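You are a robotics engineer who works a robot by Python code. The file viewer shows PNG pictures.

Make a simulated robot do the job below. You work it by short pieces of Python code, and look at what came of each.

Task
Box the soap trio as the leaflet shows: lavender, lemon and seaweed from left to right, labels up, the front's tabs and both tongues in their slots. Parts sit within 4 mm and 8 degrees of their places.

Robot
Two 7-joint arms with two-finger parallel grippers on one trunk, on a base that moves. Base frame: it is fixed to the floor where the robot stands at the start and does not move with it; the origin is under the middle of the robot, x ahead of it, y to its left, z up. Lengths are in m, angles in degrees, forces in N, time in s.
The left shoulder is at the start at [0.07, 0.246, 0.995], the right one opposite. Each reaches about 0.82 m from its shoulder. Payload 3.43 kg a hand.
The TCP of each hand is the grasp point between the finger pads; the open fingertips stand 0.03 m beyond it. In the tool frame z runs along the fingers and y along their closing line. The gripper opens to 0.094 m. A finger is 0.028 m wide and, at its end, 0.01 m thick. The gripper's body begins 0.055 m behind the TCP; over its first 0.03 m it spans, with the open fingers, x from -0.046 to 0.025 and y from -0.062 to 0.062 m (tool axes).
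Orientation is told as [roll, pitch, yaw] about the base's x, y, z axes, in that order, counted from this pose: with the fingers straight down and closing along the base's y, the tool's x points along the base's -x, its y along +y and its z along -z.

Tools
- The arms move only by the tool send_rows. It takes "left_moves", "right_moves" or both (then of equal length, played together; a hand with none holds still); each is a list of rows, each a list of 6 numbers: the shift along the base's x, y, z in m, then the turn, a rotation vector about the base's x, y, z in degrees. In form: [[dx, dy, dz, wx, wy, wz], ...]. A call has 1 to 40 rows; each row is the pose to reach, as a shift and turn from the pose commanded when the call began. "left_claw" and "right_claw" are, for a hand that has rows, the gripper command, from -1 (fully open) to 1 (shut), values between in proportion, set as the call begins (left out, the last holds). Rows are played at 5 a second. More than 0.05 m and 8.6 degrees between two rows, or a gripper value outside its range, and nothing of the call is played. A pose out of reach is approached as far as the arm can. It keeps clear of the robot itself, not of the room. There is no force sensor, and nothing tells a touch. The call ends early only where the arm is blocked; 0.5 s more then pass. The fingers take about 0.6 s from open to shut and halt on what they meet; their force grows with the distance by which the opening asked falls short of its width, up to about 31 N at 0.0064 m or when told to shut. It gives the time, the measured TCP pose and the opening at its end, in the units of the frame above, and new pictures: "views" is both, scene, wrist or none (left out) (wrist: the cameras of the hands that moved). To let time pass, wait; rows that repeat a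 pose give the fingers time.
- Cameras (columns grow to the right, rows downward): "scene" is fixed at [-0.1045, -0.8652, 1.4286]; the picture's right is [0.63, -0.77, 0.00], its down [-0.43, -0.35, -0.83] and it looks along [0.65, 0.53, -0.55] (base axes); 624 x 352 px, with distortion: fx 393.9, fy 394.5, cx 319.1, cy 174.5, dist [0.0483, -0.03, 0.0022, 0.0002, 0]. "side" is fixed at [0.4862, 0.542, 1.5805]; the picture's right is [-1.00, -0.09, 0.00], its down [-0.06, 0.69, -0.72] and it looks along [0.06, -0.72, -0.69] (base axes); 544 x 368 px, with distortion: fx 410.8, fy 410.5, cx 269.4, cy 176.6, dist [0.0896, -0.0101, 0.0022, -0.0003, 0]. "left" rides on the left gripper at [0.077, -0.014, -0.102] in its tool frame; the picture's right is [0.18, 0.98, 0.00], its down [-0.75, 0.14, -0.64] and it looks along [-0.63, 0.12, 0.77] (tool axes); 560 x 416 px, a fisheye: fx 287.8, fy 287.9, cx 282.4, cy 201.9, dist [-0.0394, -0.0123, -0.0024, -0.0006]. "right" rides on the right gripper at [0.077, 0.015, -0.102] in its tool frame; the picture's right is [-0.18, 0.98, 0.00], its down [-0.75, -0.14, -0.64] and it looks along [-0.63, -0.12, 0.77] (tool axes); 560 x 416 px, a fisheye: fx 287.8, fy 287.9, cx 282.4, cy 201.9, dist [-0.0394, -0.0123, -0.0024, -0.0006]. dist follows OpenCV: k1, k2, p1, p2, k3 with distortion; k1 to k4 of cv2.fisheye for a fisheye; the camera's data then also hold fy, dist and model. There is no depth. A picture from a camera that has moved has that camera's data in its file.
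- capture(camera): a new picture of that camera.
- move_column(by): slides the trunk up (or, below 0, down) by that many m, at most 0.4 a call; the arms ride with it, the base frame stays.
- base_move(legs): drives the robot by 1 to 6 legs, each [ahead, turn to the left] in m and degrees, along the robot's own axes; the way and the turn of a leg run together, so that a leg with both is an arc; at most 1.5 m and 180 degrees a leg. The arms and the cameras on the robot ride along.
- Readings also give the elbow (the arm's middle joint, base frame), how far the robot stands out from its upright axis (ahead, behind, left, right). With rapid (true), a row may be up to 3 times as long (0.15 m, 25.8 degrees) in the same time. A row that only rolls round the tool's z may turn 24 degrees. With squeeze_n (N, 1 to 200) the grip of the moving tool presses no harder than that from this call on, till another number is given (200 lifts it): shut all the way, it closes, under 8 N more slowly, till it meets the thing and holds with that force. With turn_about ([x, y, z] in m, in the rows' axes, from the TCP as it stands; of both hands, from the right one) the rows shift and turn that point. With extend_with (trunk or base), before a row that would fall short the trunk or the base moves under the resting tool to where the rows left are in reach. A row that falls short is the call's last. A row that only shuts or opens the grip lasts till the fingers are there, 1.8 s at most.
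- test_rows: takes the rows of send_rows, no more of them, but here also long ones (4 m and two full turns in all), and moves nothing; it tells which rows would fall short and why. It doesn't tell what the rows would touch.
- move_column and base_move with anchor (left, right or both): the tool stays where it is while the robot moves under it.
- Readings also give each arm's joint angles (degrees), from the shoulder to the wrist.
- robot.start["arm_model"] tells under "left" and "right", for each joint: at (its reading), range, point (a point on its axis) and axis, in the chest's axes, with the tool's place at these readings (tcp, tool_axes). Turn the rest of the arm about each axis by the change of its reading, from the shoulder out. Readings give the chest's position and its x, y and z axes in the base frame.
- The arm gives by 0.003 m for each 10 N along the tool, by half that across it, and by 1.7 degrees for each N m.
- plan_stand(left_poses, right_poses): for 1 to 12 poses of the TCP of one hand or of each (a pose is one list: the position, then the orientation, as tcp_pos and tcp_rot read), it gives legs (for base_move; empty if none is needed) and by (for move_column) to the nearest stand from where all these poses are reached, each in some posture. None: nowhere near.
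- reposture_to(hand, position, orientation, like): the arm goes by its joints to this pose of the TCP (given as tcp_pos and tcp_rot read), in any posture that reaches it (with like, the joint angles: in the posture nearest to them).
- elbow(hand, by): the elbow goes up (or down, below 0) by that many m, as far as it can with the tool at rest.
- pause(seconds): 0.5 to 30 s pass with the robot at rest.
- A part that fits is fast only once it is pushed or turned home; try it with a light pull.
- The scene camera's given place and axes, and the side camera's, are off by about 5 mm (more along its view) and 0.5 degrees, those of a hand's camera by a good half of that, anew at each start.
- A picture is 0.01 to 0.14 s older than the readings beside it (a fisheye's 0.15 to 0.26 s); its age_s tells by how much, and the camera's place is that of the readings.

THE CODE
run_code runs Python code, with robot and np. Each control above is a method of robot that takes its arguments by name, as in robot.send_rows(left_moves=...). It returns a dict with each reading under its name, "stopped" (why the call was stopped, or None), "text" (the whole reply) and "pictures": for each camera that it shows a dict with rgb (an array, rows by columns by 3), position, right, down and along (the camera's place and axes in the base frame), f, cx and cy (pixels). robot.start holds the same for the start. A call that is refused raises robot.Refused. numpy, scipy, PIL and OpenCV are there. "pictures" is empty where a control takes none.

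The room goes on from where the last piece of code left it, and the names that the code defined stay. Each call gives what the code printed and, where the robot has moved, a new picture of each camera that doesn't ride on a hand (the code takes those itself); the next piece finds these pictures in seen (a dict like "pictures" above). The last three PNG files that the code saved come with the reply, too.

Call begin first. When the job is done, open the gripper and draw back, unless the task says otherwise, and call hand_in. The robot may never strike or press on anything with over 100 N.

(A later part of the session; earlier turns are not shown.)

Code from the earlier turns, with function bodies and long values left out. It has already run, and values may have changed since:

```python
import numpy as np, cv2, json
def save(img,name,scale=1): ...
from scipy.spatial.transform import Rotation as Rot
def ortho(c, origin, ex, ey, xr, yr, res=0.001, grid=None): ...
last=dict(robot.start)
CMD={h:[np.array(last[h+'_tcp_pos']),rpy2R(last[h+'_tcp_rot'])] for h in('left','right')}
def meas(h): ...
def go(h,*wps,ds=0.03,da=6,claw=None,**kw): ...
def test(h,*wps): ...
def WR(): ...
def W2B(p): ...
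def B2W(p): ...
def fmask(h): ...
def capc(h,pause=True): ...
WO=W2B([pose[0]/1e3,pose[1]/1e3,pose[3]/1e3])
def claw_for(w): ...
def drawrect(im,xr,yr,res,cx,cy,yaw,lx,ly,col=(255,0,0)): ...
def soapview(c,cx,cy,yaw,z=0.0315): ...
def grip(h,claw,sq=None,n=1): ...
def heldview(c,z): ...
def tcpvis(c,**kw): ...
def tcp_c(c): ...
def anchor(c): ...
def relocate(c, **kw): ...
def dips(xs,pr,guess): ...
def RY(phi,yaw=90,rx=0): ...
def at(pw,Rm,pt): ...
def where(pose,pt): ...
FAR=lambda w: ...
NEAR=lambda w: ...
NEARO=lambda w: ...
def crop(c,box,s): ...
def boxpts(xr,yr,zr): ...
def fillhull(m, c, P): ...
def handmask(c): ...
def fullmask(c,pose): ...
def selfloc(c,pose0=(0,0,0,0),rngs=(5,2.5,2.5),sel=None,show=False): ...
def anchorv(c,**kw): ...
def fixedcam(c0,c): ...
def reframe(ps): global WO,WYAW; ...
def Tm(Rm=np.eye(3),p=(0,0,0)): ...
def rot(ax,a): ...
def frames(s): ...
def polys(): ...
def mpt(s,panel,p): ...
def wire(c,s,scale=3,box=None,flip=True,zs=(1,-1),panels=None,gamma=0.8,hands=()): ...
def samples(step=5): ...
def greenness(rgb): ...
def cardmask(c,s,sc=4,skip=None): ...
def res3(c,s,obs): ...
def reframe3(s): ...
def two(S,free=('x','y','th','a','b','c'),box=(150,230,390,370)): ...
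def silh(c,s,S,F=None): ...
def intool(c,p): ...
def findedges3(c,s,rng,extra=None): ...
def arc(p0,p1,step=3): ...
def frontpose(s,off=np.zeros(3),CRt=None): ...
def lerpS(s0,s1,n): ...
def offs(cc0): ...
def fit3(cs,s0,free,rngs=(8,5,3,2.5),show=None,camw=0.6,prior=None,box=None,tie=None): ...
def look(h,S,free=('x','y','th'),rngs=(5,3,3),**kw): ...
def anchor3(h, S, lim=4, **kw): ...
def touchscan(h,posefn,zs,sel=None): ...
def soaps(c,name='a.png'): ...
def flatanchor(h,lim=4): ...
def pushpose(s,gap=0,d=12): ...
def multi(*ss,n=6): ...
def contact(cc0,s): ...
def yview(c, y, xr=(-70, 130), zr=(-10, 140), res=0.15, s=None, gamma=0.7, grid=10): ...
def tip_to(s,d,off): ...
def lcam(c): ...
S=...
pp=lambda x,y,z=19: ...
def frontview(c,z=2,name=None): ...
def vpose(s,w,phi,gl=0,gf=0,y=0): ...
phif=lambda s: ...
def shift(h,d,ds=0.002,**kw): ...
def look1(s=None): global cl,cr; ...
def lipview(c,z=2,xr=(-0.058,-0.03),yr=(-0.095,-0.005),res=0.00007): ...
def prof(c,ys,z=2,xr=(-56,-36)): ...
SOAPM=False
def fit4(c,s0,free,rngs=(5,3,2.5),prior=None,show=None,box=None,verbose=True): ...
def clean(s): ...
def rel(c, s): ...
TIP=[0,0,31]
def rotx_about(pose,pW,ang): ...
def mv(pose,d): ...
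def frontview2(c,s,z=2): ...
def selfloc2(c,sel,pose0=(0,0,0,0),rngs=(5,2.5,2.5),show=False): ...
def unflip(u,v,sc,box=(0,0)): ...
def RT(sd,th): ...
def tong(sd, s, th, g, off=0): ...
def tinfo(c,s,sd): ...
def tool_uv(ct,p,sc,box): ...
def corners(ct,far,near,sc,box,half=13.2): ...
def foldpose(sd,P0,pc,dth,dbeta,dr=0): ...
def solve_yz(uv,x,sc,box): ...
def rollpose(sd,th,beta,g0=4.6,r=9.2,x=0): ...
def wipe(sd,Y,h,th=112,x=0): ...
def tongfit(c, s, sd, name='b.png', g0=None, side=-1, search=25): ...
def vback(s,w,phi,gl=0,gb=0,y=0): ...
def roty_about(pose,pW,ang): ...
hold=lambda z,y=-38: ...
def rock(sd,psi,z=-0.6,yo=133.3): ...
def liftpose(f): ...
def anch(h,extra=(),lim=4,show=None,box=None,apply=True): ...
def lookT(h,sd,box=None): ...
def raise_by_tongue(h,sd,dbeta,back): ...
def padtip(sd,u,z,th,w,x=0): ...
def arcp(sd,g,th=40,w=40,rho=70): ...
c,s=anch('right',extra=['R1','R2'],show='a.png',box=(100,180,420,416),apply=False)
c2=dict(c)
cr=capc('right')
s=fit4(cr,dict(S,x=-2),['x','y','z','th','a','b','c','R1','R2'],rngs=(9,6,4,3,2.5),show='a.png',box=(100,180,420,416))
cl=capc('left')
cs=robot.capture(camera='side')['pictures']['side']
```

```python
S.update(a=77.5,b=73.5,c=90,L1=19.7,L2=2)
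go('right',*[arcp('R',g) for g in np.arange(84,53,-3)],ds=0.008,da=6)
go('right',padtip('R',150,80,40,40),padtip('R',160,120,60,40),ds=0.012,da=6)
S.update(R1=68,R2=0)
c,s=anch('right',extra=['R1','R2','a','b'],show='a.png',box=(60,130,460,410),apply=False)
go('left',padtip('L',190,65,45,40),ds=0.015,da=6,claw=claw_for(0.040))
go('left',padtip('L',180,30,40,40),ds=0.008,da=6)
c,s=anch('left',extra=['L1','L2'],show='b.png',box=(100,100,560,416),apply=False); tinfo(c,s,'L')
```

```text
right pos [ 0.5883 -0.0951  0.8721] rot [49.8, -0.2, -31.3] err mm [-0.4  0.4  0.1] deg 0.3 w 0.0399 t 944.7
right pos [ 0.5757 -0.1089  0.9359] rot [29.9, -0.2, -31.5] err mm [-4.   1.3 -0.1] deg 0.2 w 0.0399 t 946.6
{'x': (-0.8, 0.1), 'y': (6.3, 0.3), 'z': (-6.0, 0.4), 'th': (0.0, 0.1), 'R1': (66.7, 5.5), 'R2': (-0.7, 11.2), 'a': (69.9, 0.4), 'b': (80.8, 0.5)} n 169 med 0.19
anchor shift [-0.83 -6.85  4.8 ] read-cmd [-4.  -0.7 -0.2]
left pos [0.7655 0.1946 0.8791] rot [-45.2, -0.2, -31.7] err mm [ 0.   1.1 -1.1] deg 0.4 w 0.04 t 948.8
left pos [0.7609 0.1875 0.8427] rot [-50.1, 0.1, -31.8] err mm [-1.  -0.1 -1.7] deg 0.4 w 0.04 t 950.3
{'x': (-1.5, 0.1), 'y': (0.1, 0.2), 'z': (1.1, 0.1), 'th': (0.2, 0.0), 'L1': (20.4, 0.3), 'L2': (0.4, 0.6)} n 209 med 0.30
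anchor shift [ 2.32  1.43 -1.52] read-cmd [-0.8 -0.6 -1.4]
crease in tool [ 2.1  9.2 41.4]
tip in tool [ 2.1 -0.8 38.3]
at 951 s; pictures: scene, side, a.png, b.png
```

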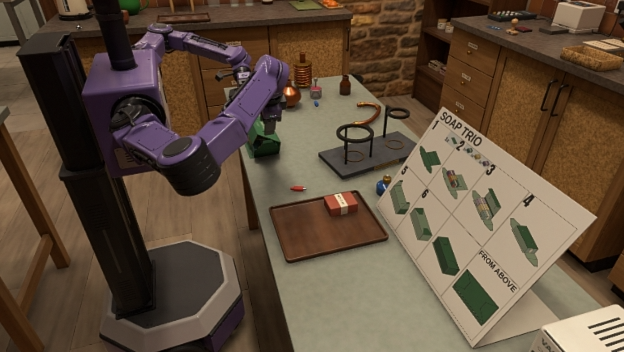

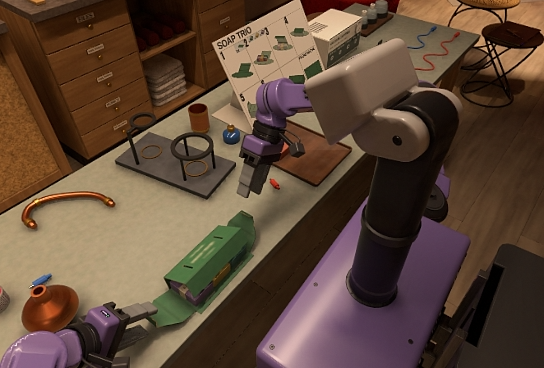

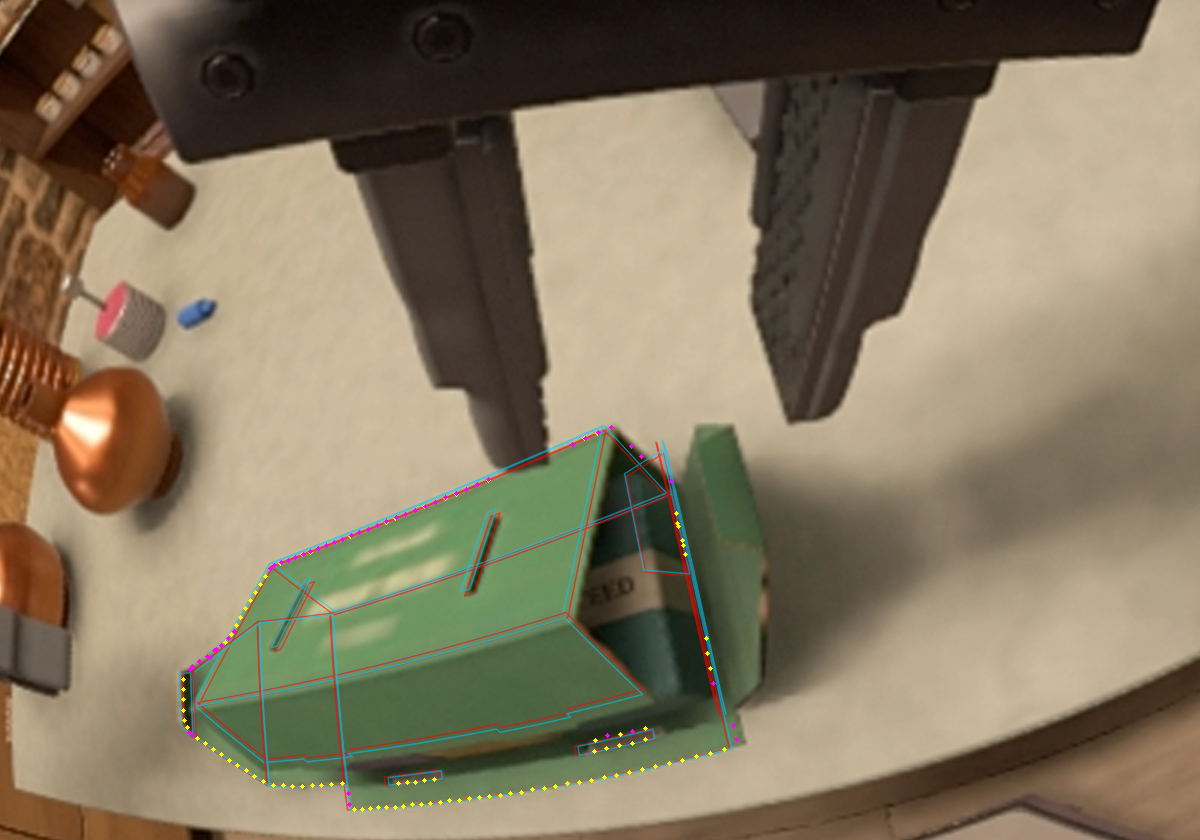

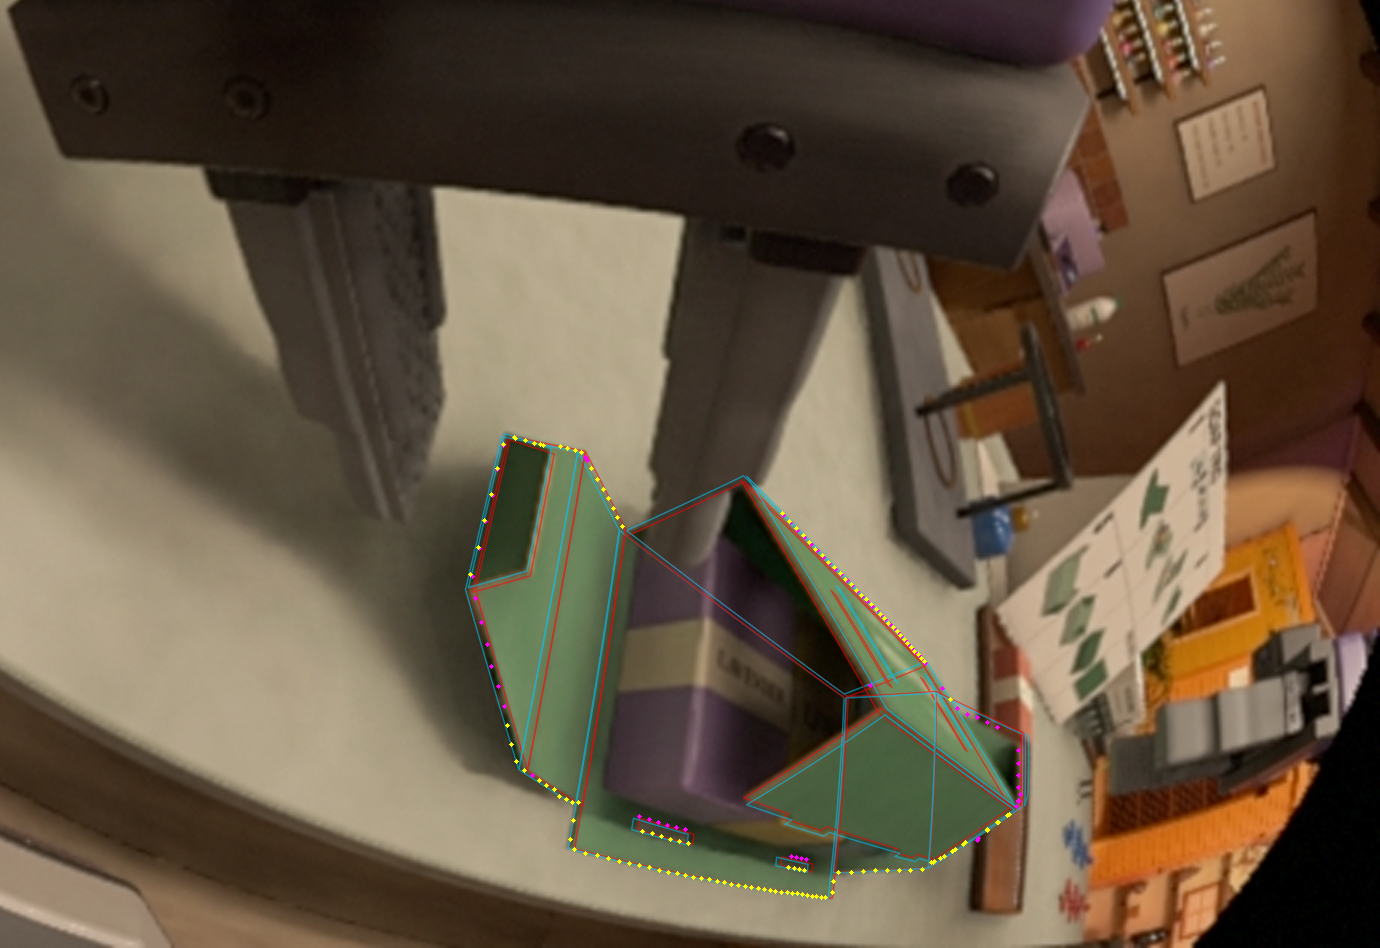

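```python
S.update(R1=55,R2=0)
CMD['left'][0]=CMD['left'][0]+WR()@np.array([2.3,1.4,-1.5])/1e3
go('left',padtip('L',171,19,40,40),arcp('L',13),ds=0.005,da=6)
go('left',*[arcp('L',g) for g in np.arange(15,85,3)],ds=0.006,da=6)
S.update(L1=83,L2=2)
c,s=anch('left',extra=['L1','L2','a','b'],show='a.png',box=(160,160,480,416),apply=False); tinfo(c,s,'L')
cr=capc('right'); s2=fit4(cr,S,['x','y','z','th','a','b','R1','R2','L1','L2'],rngs=(9,6,4,3,2.5),show='b.png',box=(80,200,400,416))
```

```text
left pos [0.7472 0.1683 0.8323] rot [-50.1, 0.1, -31.7] err mm [-2.7  0.2  1.2] deg 0.3 w 0.04 t 952.4
left pos [0.7162 0.1149 0.8872] rot [-50.0, -0.1, -31.8] err mm [-1.9 -1.2  2.2] deg 0.4 w 0.04 t 957.6
{'x': (-2.5, 0.1), 'y': (-0.6, 0.1), 'z': (0.6, 0.2), 'th': (0.2, 0.0), 'L1': (77.3, 1.0), 'L2': (16.6, 2.3), 'a': (75.7, 0.3), 'b': (77.5, 1.0)} n 172 med 0.22
anchor shift [0.99 0.57 0.51] read-cmd [-1.1 -1.7  1.9]
crease in tool [ 0.9 10.1 24.7]
tip in tool [ 0.8  4.2 33.4]
{'x': (-1.5, 0.1), 'y': (-0.4, 0.2), 'z': (0.5, 0.2), 'th': (0.0, 0.0), 'a': (78.5, 0.2), 'b': (74.2, 0.4), 'R1': (53.4, 0.4), 'R2': (5.4, 0.6), 'L1': (82.4, 1.3), 'L2': (23.3, 2.0)} n 216 med 0.19
at 959 s; pictures: scene, side, a.png, b.png
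```

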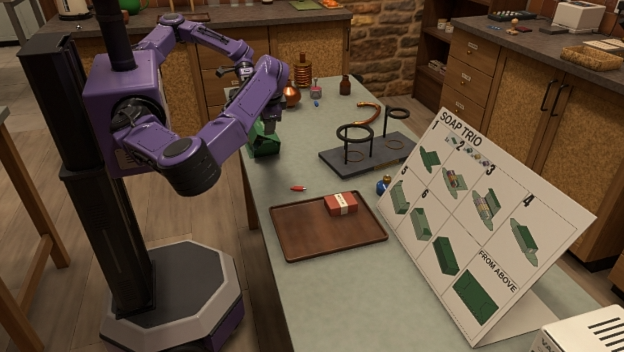

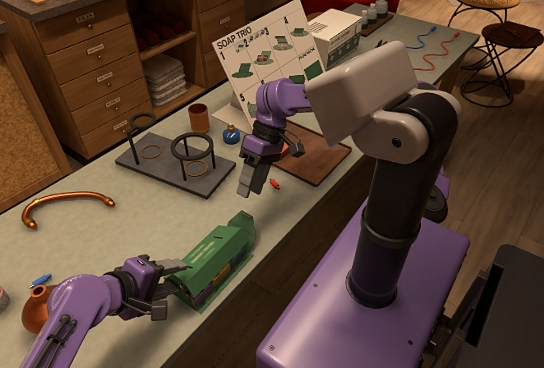

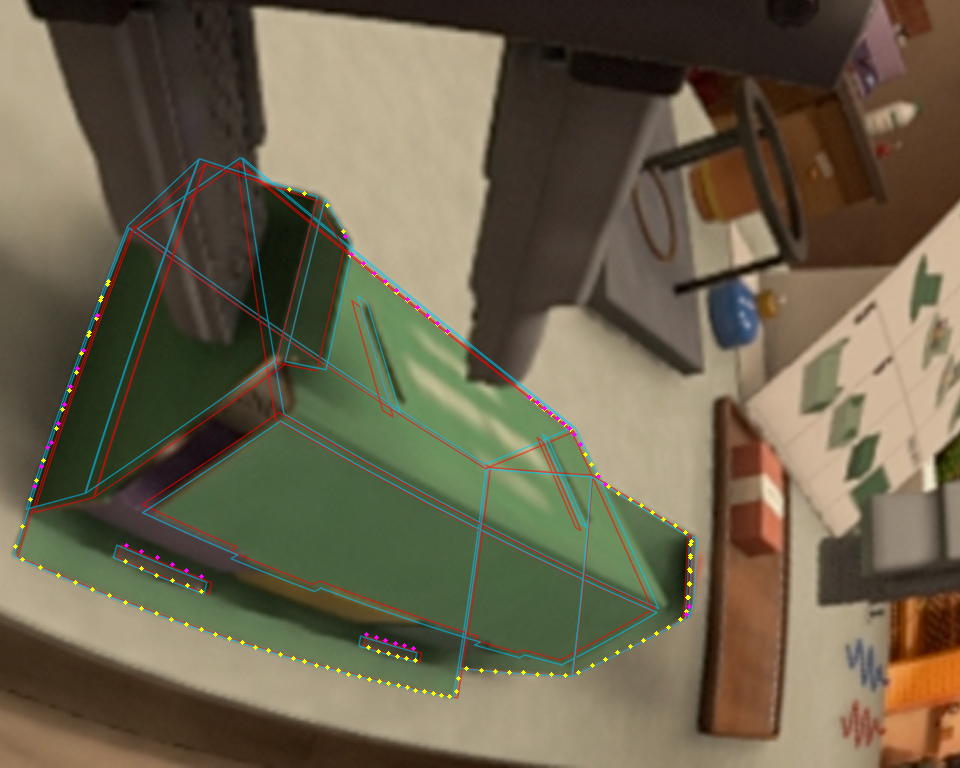

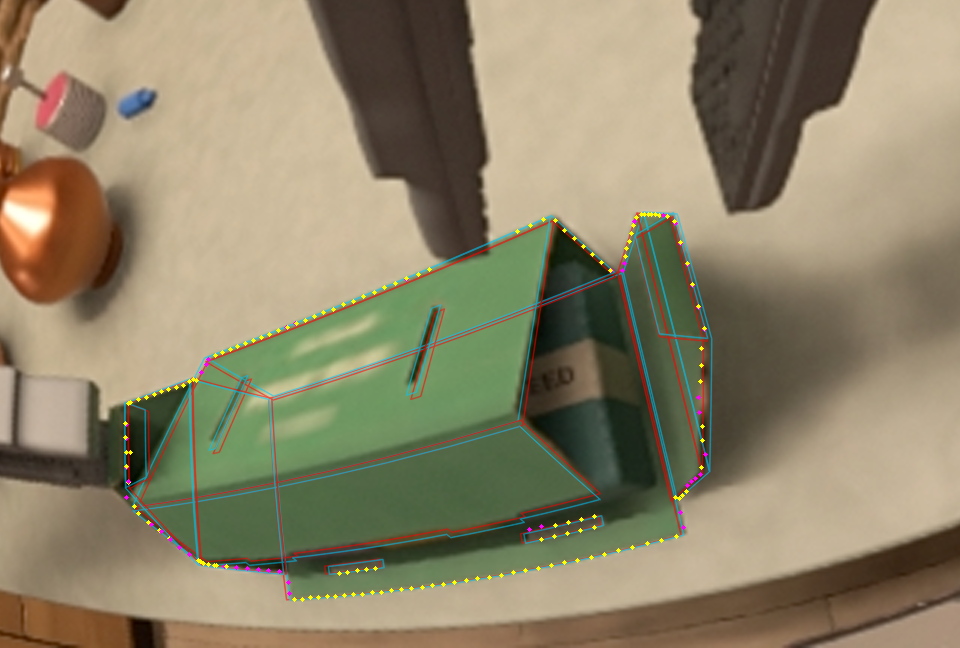

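```python
go('left',*[arcp('L',g) for g in np.arange(81,50,-3)],ds=0.008,da=6)
go('left',padtip('L',155,78,40,40),padtip('L',165,105,55,40),ds=0.012,da=6)
S.update(L1=52,L2=5,R1=53.5,R2=5)
cl=capc('left'); s2=fit4(cl,S,['x','y','z','th','a','b','c','R1','R2','L1','L2'],rngs=(9,6,4,3,2.5),show='a.png',box=(180,200,500,416))
print(SOAPM)
P0=vpose(S,30,phif(S),gl=12,gf=12); print(where(P0,FAR(30)),where(P0,NEAR(30)),phif(S))
p1=at([-20,-100,150],RY(0,yaw=45),TIP); p2=mv(P0,[0,0,40])
test('right',p1,p2,P0)
```

```text
left pos [0.7349 0.1474 0.8714] rot [-50.1, 0.0, -31.8] err mm [-2.4 -0.1  1.6] deg 0.4 w 0.04 t 961.4
left pos [0.7467 0.166  0.9212] rot [-35.1, 0.0, -31.6] err mm [-2.4 -0.7  0.2] deg 0.2 w 0.04 t 963.0
{'x': (-2.3, 0.1), 'y': (-0.9, 0.3), 'z': (-0.2, 0.3), 'th': (0.0, 0.1), 'a': (77.4, 0.3), 'b': (73.7, 1.5), 'c': (90.0, 12.5), 'R1': (57.1, 1.8), 'R2': (-3.9, 3.6), 'L1': (52.2, 0.4), 'L2': (2.5, 0.7)} n 216 med 0.26
False
[-5.6916  0.     84.8619] [-35.5345   0.      81.7961] -5.865384615384615
every row is in reach
at 963 s; pictures: scene, side, a.png
```

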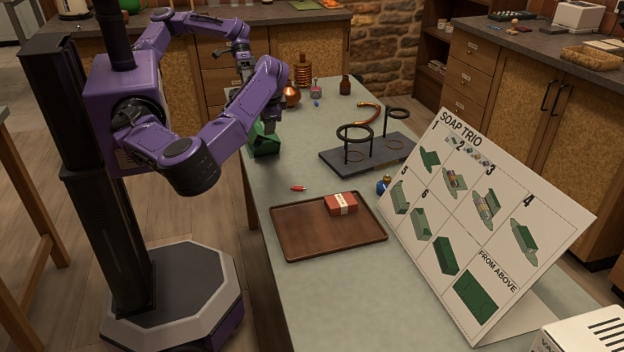

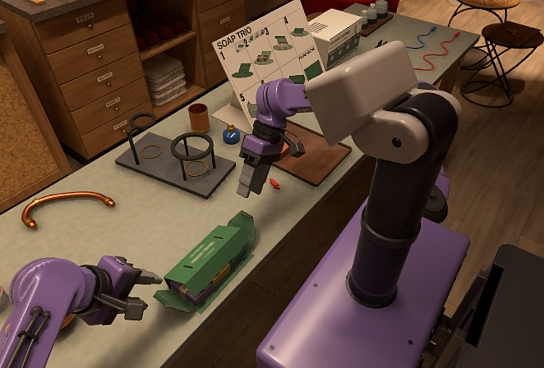

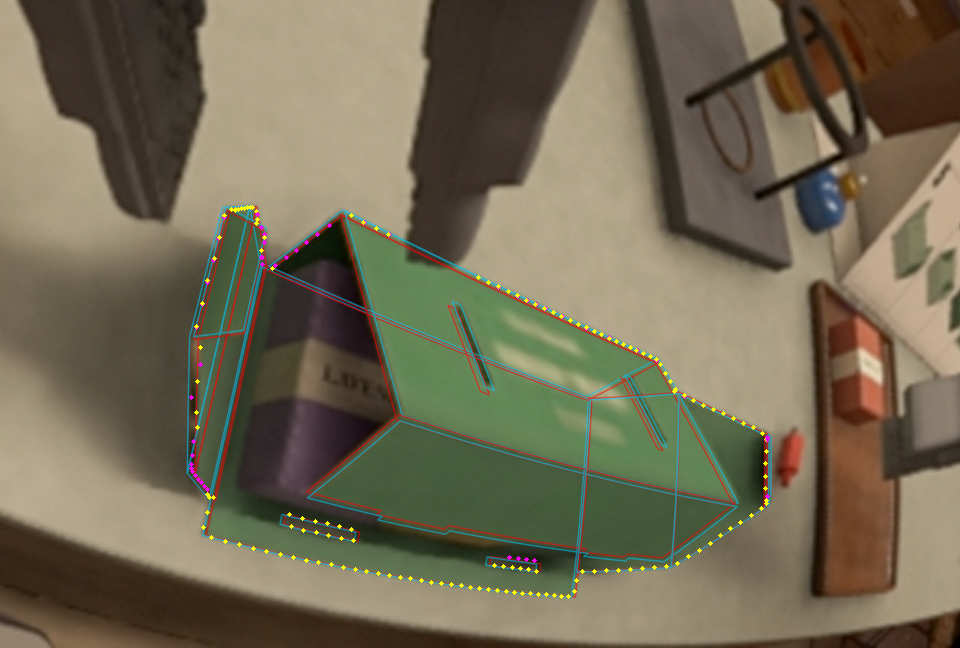

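```python
S.update(L1=52,L2=3,R1=53.5,R2=4,a=77.5,b=74)
dW=WR()@np.array([-2,-0.4,0])/1e3
reframe([-2,-0.4,0.05])
for h in CMD: CMD[h][0]=CMD[h][0]+dW
P0=vpose(S,30,phif(S),gl=8,gf=8)
p1=at([-20,-100,150],RY(0,yaw=45),TIP); p2=mv(P0,[0,0,40])
go('right',p1,p2,ds=0.02,da=7,claw=claw_for(0.030))
go('right',mv(P0,[0,0,8]),ds=0.008)
c,s=anch('right',extra=['a','b','c'],show='a.png',box=(100,130,500,416),apply=False)
```

```text
frame [0.6604 0.0255 0.7791] -31.400201616273566
right pos [0.6407 0.0389 0.9283] rot [-5.9, 0.1, 59.0] err mm [-0.3  1.7  1. ] deg 0.5 w 0.0296 t 967.0
right pos [0.6413 0.0387 0.8953] rot [-5.9, 0.1, 58.9] err mm [0.3 1.5 0. ] deg 0.4 w 0.0296 t 968.2
{'x': (0.6, 0.1), 'y': (-2.8, 0.2), 'z': (0.3, 0.7), 'th': (-0.0, 0.1), 'a': (76.8, 0.6), 'b': (103.9, 7.5), 'c': (79.8, 7.0)} n 99 med 0.22
anchor shift [ 0.52  0.51 -0.13] read-cmd [-0.7  1.3  0.1]
at 969 s; pictures: scene, side, a.png
```

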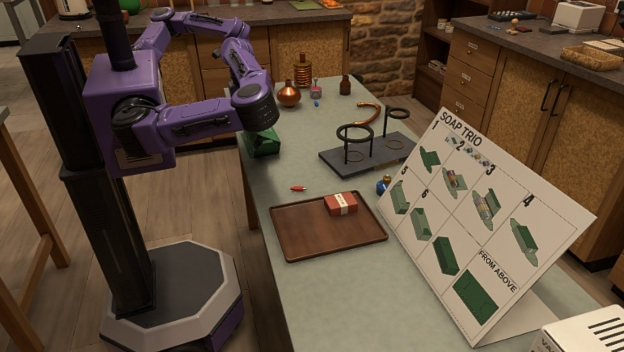

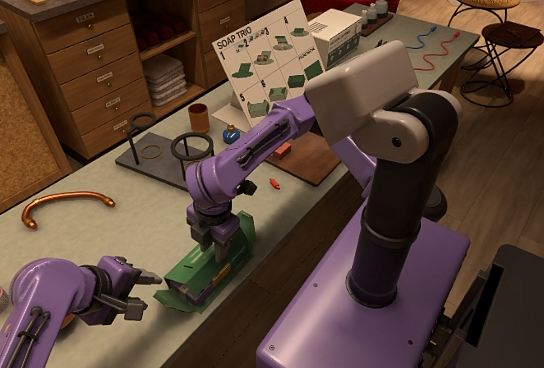

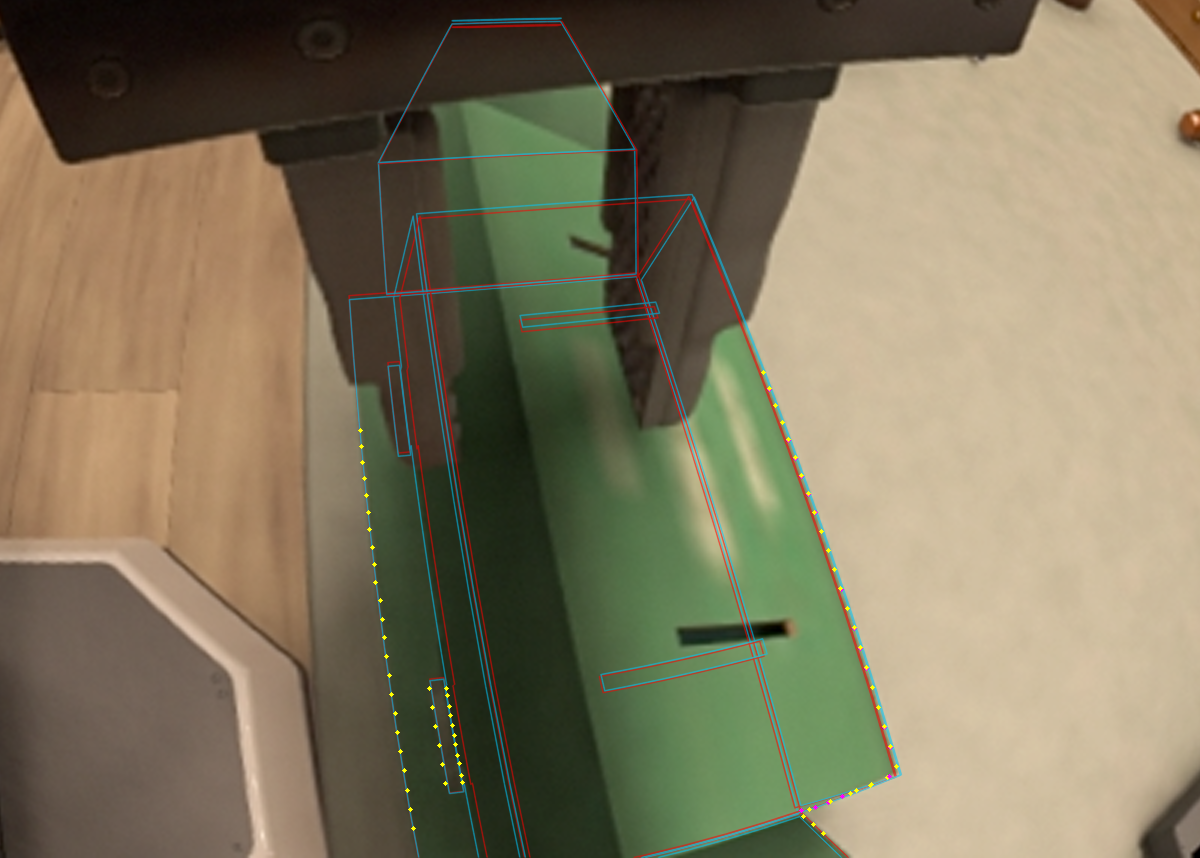

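```python
CMD['right'][0]=CMD['right'][0]+WR()@np.array([0.5,0.5,0])/1e3
s0=dict(S); s1=dict(S,a=88,b=78); s2=dict(S,a=89.5,b=87)
pp_=[P0,vpose(s0,30,phif(s0),gl=1,gf=1)]+[vpose(s,30,phif(s)) for s in lerpS(s0,s1,6)+lerpS(s1,s2,6)]
go('right',*pp_,ds=0.004,da=3)
S.update(a=89.5,b=87)
def look2(free=('x','y','z','th','a','b'),name='c.png'):
    global cr,cl
    cr=capc('right'); cl=capc('left')
    save(lipview(cr),'a.png')
    cr2=dict(cr); cr2['rgb']=(255*(cr['rgb']/255.)**0.5).astype(np.uint8); save(crop(cr2,(200,300,320,416),6),'b.png')
    return fit4(cl,S,list(free),show=name,box=(230,250,470,416))
s=look2()
```

```text
right pos [0.6292 0.0445 0.8503] rot [-15.0, 0.0, 58.7] err mm [-0.9  0.5  0.5] deg 0.1 w 0.0296 t 972.9
{'x': (-0.3, 0.1), 'y': (0.2, 0.2), 'z': (0.5, 0.3), 'th': (0.1, 0.1), 'a': (86.0, 0.3), 'b': (127.5, 0.9)} n 175 med 0.36
at 974 s; pictures: scene, side, a.png, b.png, c.png
```

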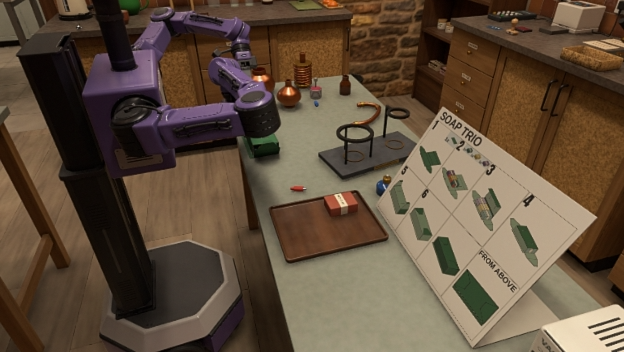

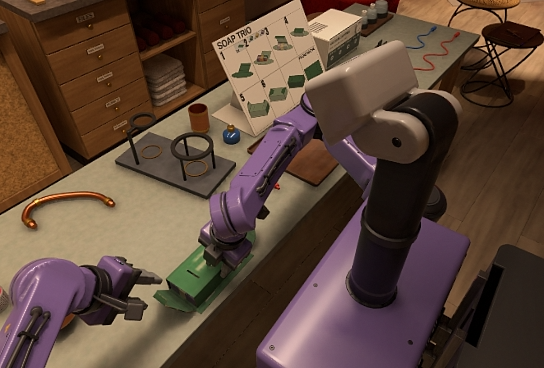

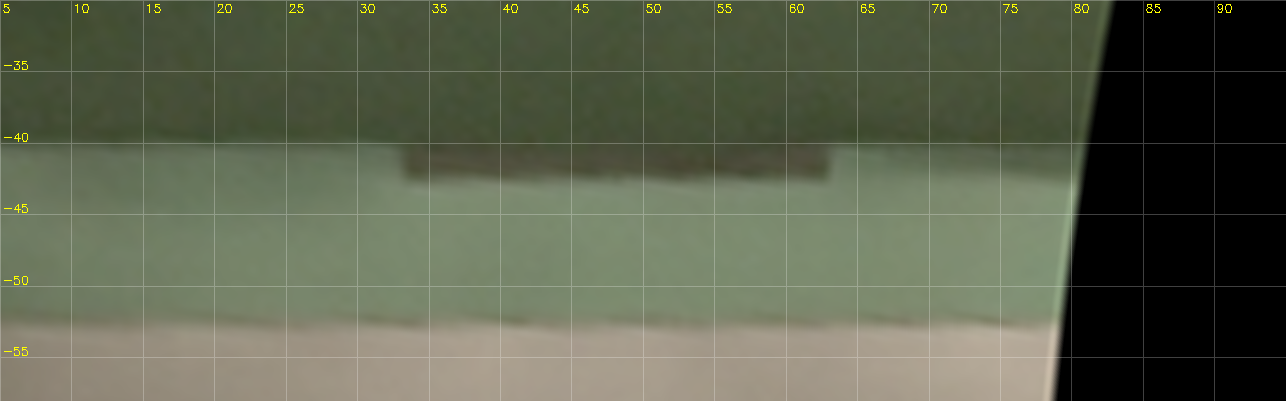

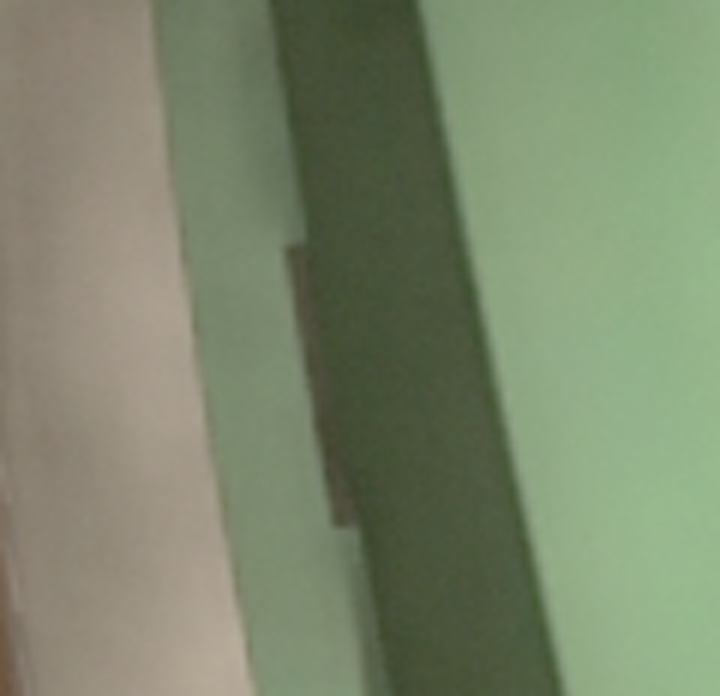

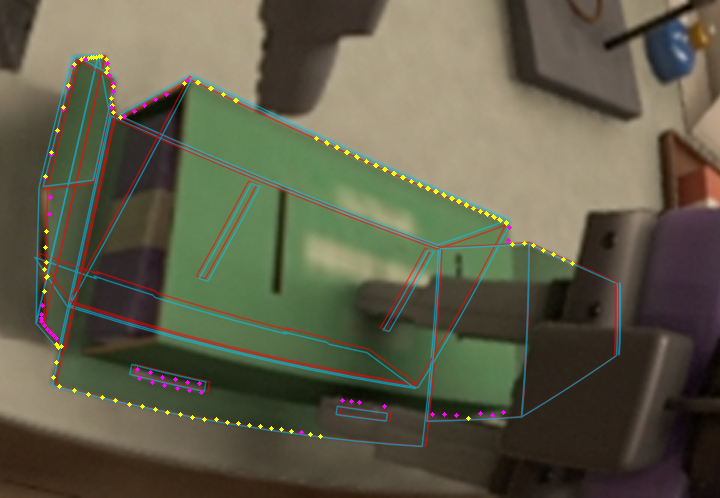

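```python
def lfit(c,free=('x','y','z','th','a'),name='b.png',box=(230,250,470,416)):
    s=fit4(c,S,list(free),show=name,box=box,rngs=(4,3,2.5))
    c2=dict(c); Rz=Rot.from_euler('z',-s['th'],degrees=True).as_matrix()
    c2['position']=WO+Rz@(c['position']-W2B(np.array([s['x'],s['y'],s['z']])/1e3))
    for k in('right','down','along'): c2[k]=Rz@c[k]
    return c2,s
cl2,s=lfit(cl)
save(yview(cl2,86.74,(-70,70),(-10,70),0.12,s=dict(S,a=s['a'],b=176.5-s['a'])),'c.png')
print(B2W(cr['position'])*1e3, where(CMD['right'],FAR(30)), where(CMD['right'],NEAR(30)))
```

```text
{'x': (0.0, 0.1), 'y': (-0.0, 0.2), 'z': (-0.1, 0.3), 'th': (0.1, 0.1), 'a': (87.3, 0.3)} n 171 med 0.38
[-77.1611 -79.0931 165.921 ] [-12.9845  -0.      44.6269] [-41.9623  -0.      36.8623]
at 974 s; pictures: b.png, c.png
```

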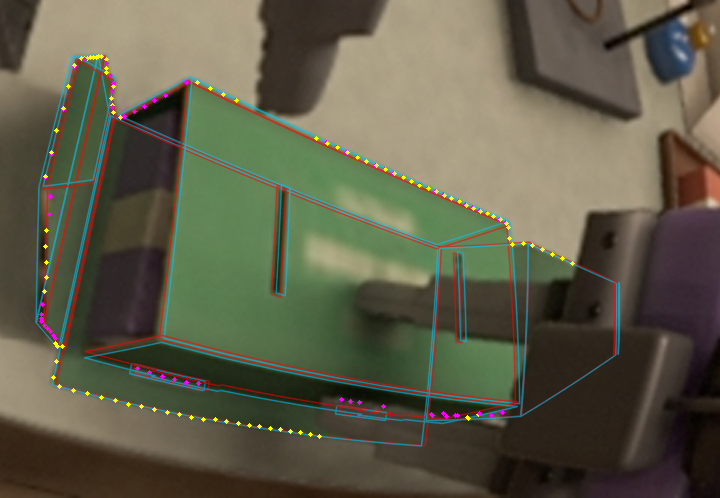

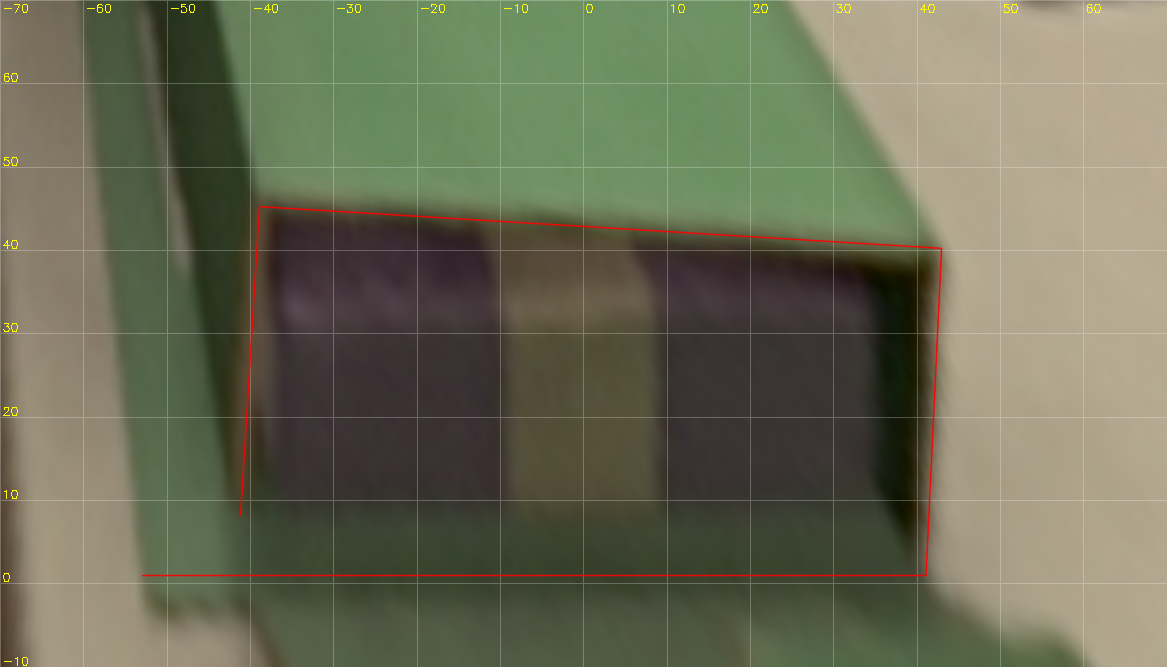

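```python
def look3(ab=178):
    global cr,cl,cl2
    cr=capc('right'); cl=capc('left')
    save(lipview(cr),'a.png')
    cl2,s=lfit(cl,name=None)
    save(yview(cl2,86.74,(-60,60),(-5,55),0.1,s=dict(S,a=s['a'],b=ab-s['a'])),'c.png'); return s
shift('right',[-1.8,0,-1.5],ds=0.001)
S.update(a=89.5,b=88.5); s=look3(178)
```

```text
right pos [0.6275 0.0447 0.8485] rot [-15.0, 0.0, 58.7] err mm [-1.  -0.2  0.2] deg 0.1 w 0.0297 t 974.6
{'x': (0.0, 0.1), 'y': (0.0, 0.2), 'z': (-0.0, 0.3), 'th': (0.2, 0.1), 'a': (89.3, 0.3)} n 168 med 0.38
at 976 s; pictures: scene, side, a.png, c.png
```

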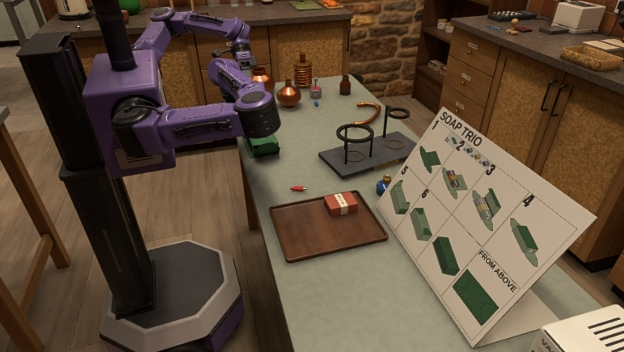

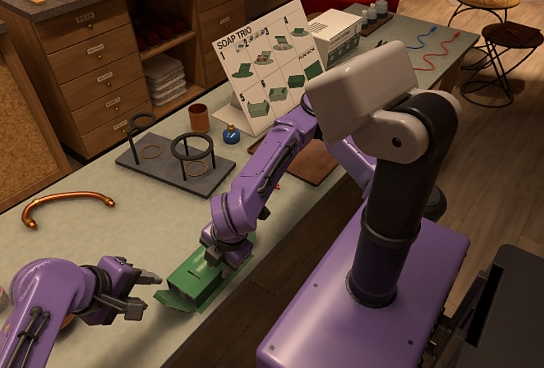

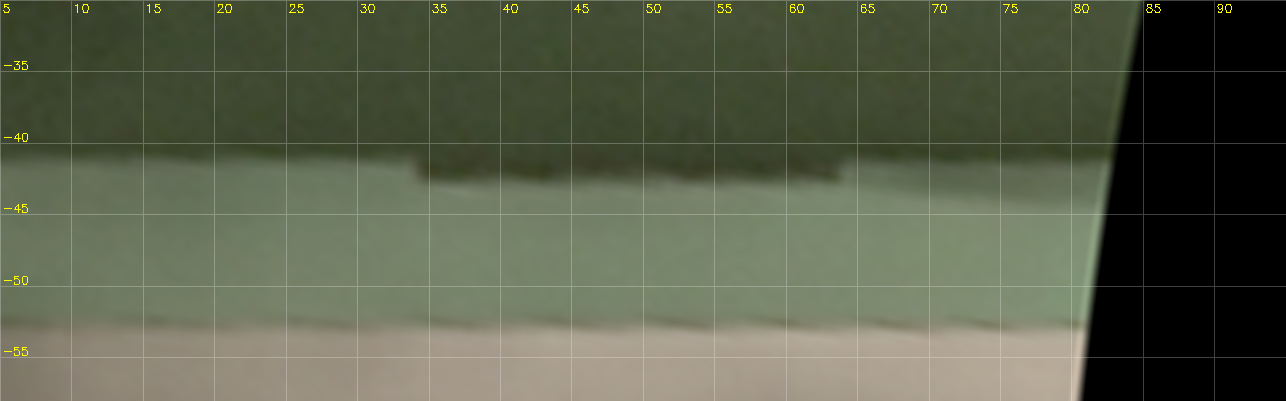

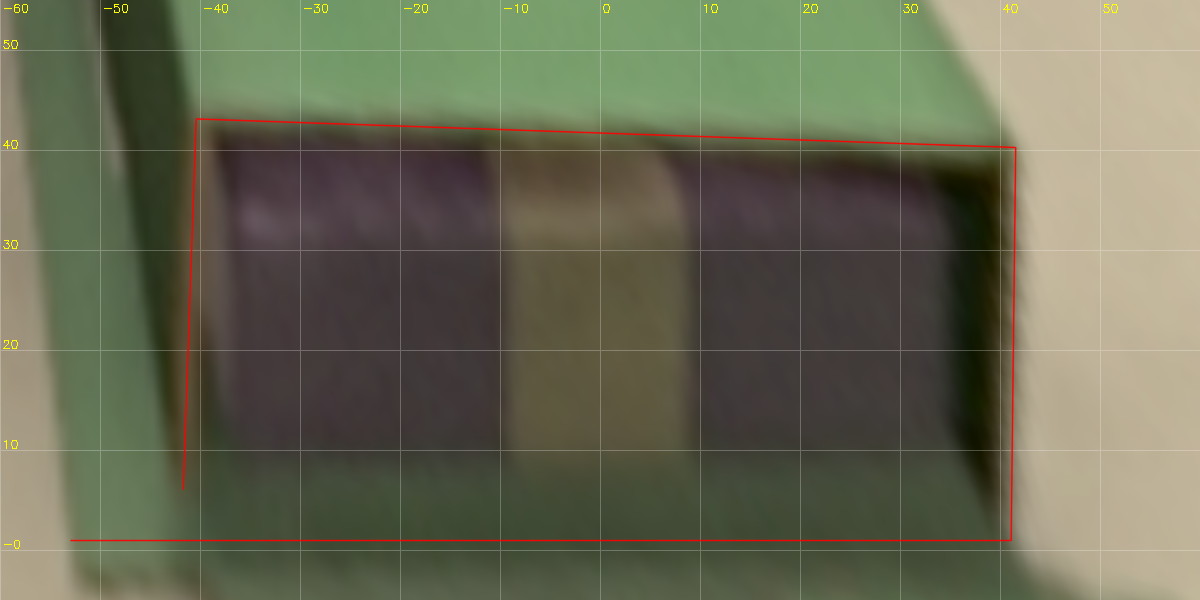

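```python
shift('right',[-0.7,0,-0.8],ds=0.001)
cr=capc('right'); im1=lipview(cr)
shift('right',[-0.1,0,-1.3],ds=0.001)
S.update(a=90,b=89.7); s=look3(179.7)
save(np.vstack([im1,lipview(cr)]),'a.png')
```

```text
right pos [0.6257 0.0457 0.8472] rot [-15.0, 0.0, 58.7] err mm [-2.2  0.4 -0.3] deg 0.1 w 0.0297 t 976.2
right pos [0.6263 0.0439 0.8461] rot [-15.0, 0.0, 58.7] err mm [-1.5 -1.4 -0.1] deg 0.1 w 0.0297 t 977.3
{'x': (-0.3, 0.1), 'y': (0.1, 0.2), 'z': (0.1, 0.3), 'th': (0.1, 0.1), 'a': (90.2, 0.2)} n 165 med 0.36
at 978 s; pictures: scene, side, c.png, a.png
```

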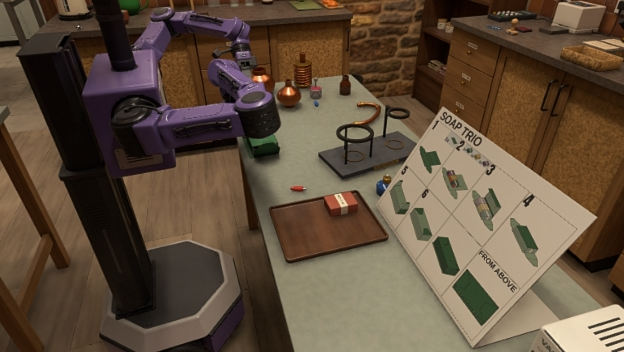

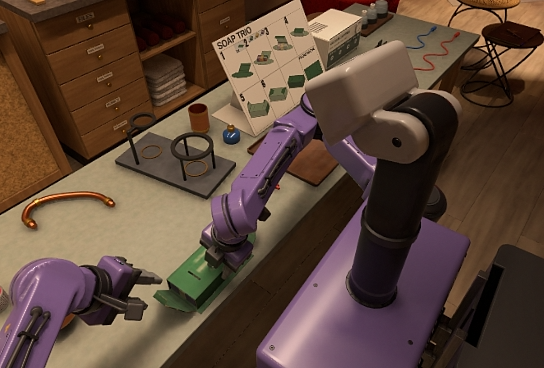

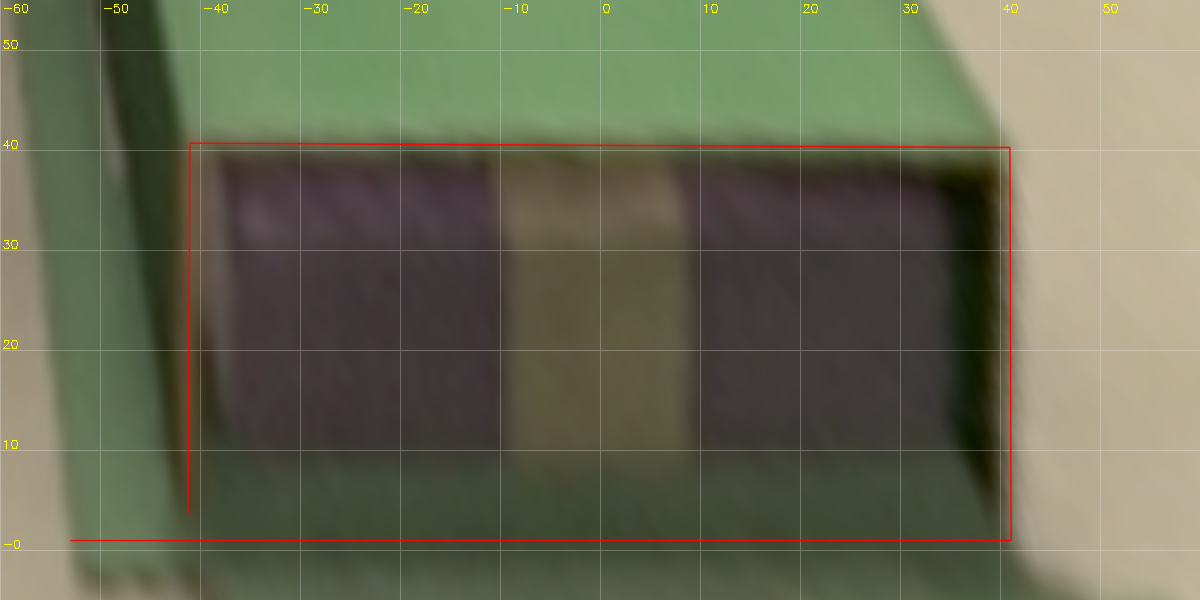

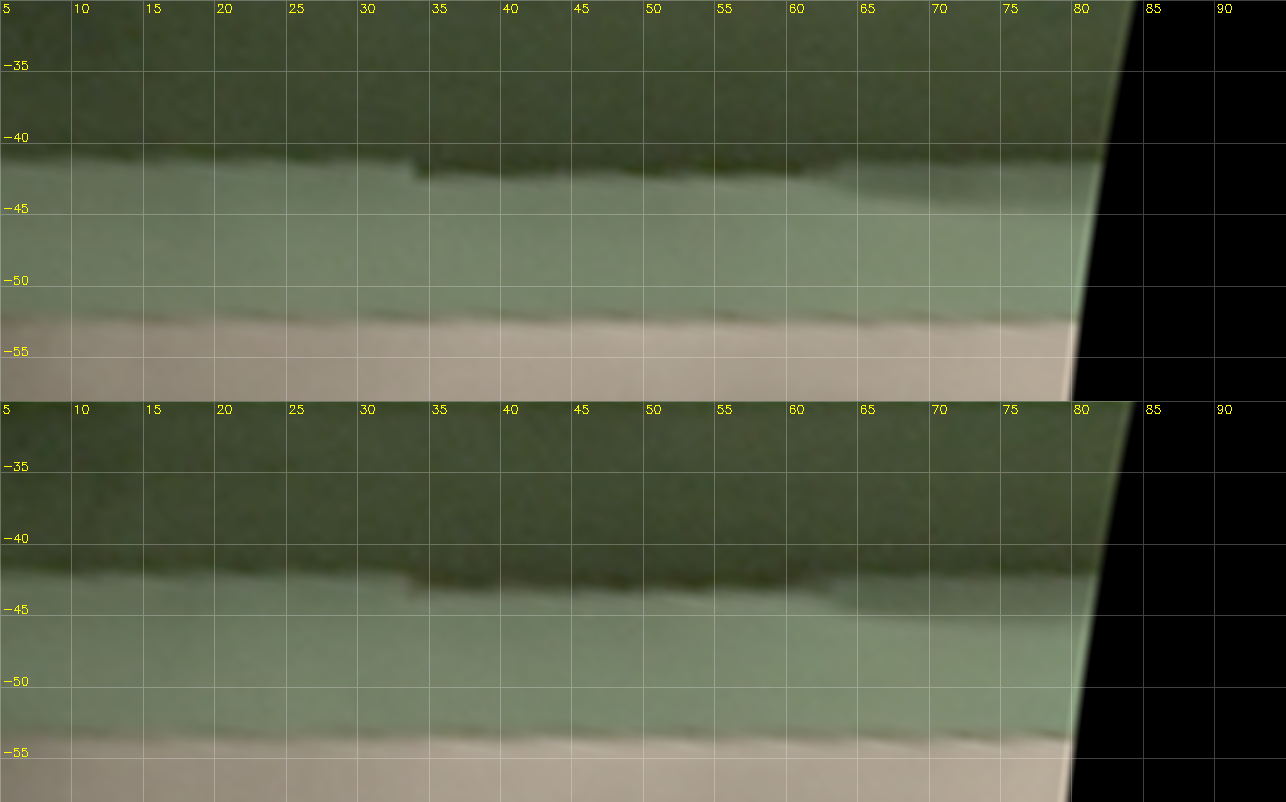

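```python
shift('right',[-0.1,0,-2.3],ds=0.001)
S.update(a=90.2,b=89.8); s=look3(180)
print(where(CMD['right'],FAR(30)),where(meas('right'),FAR(30)))
```

```text
right pos [0.6262 0.0462 0.8464] rot [-15.1, -0.1, 58.7] err mm [-1.5  0.8  2.5] deg 0.2 w 0.0297 t 979.3
{'x': (-0.3, 0.1), 'y': (0.2, 0.2), 'z': (0.2, 0.3), 'th': (0.1, 0.1), 'a': (90.2, 0.2)} n 165 med 0.31
[-15.6845  -0.      38.7269] [-17.3985  -0.0046  41.1652]
at 980 s; pictures: scene, side, a.png, c.png
```

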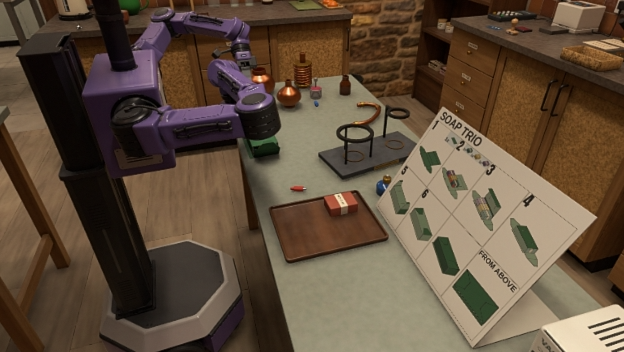

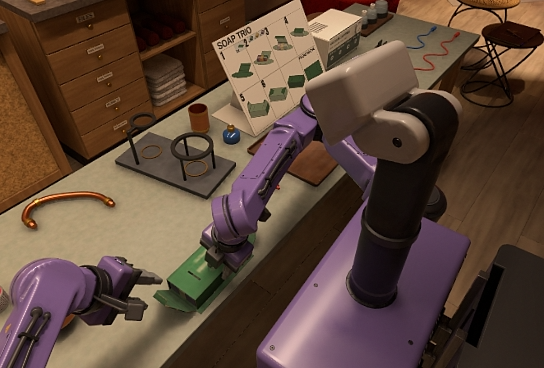

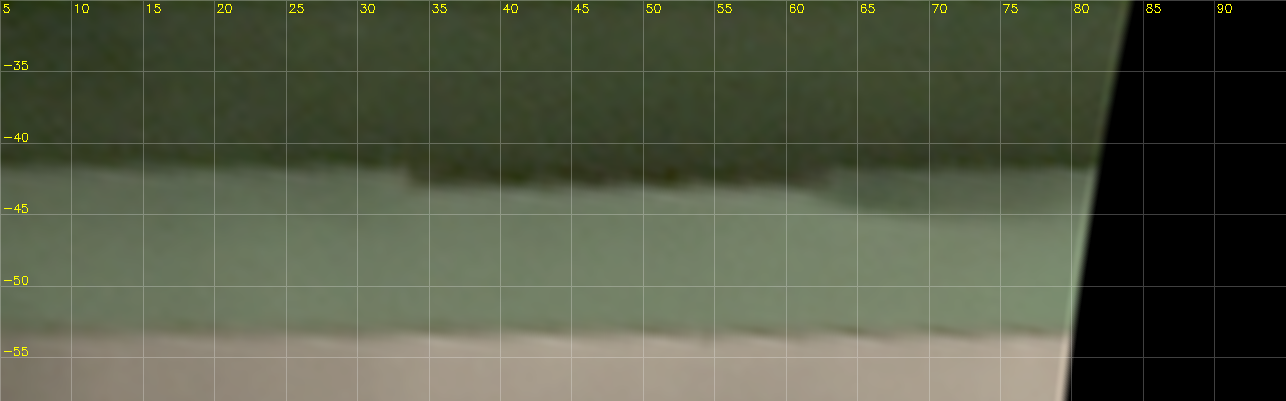

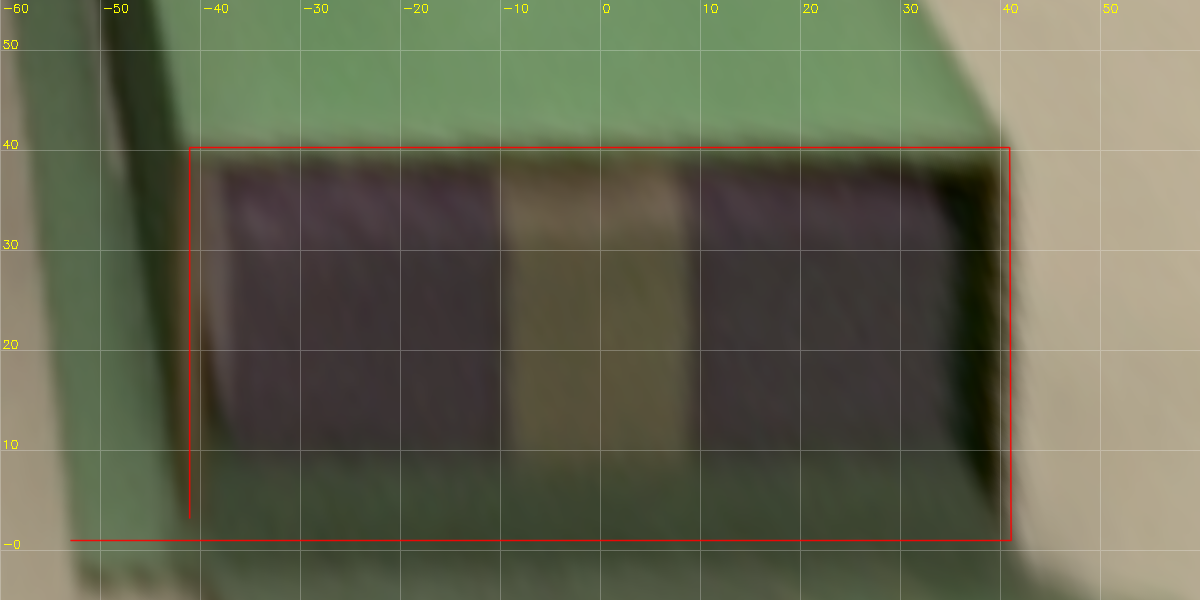

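```python
shift('right',[0,0,1.0],ds=0.001)
grip('left',1,25)
cl=capc('left'); cr=capc('right')
ps=tcp_c(cl); c2=dict(cl); c2['rgb']=(255*(cl['rgb']/255.)**0.6).astype(np.uint8)
im=ortho(c2,ps[0]+ps[1]@np.array([0.013,0,0]),ps[1][:,1],ps[1][:,2],(-0.025,0.025),(-0.005,0.04),0.00005,0.005)
save(im,'a.png')
save(wire(cr,S,scale=3,box=(180,130,400,330),gamma=0.6,panels=['lid','L1','L2','L3']),'b.png')
print(last['left_width'])
```

```text
right pos [0.6257 0.0457 0.8466] rot [-15.1, -0.1, 58.8] err mm [-2.   0.3  1.7] deg 0.2 w 0.0298 t 981.5
left pos [0.746  0.1676 0.9221] rot [-35.1, 0.0, -31.6] err mm [-1.2  0.2  1.1] deg 0.2 w 0.0001 t 982.7
0.0001
at 984 s; pictures: scene, side, a.png, b.png
```

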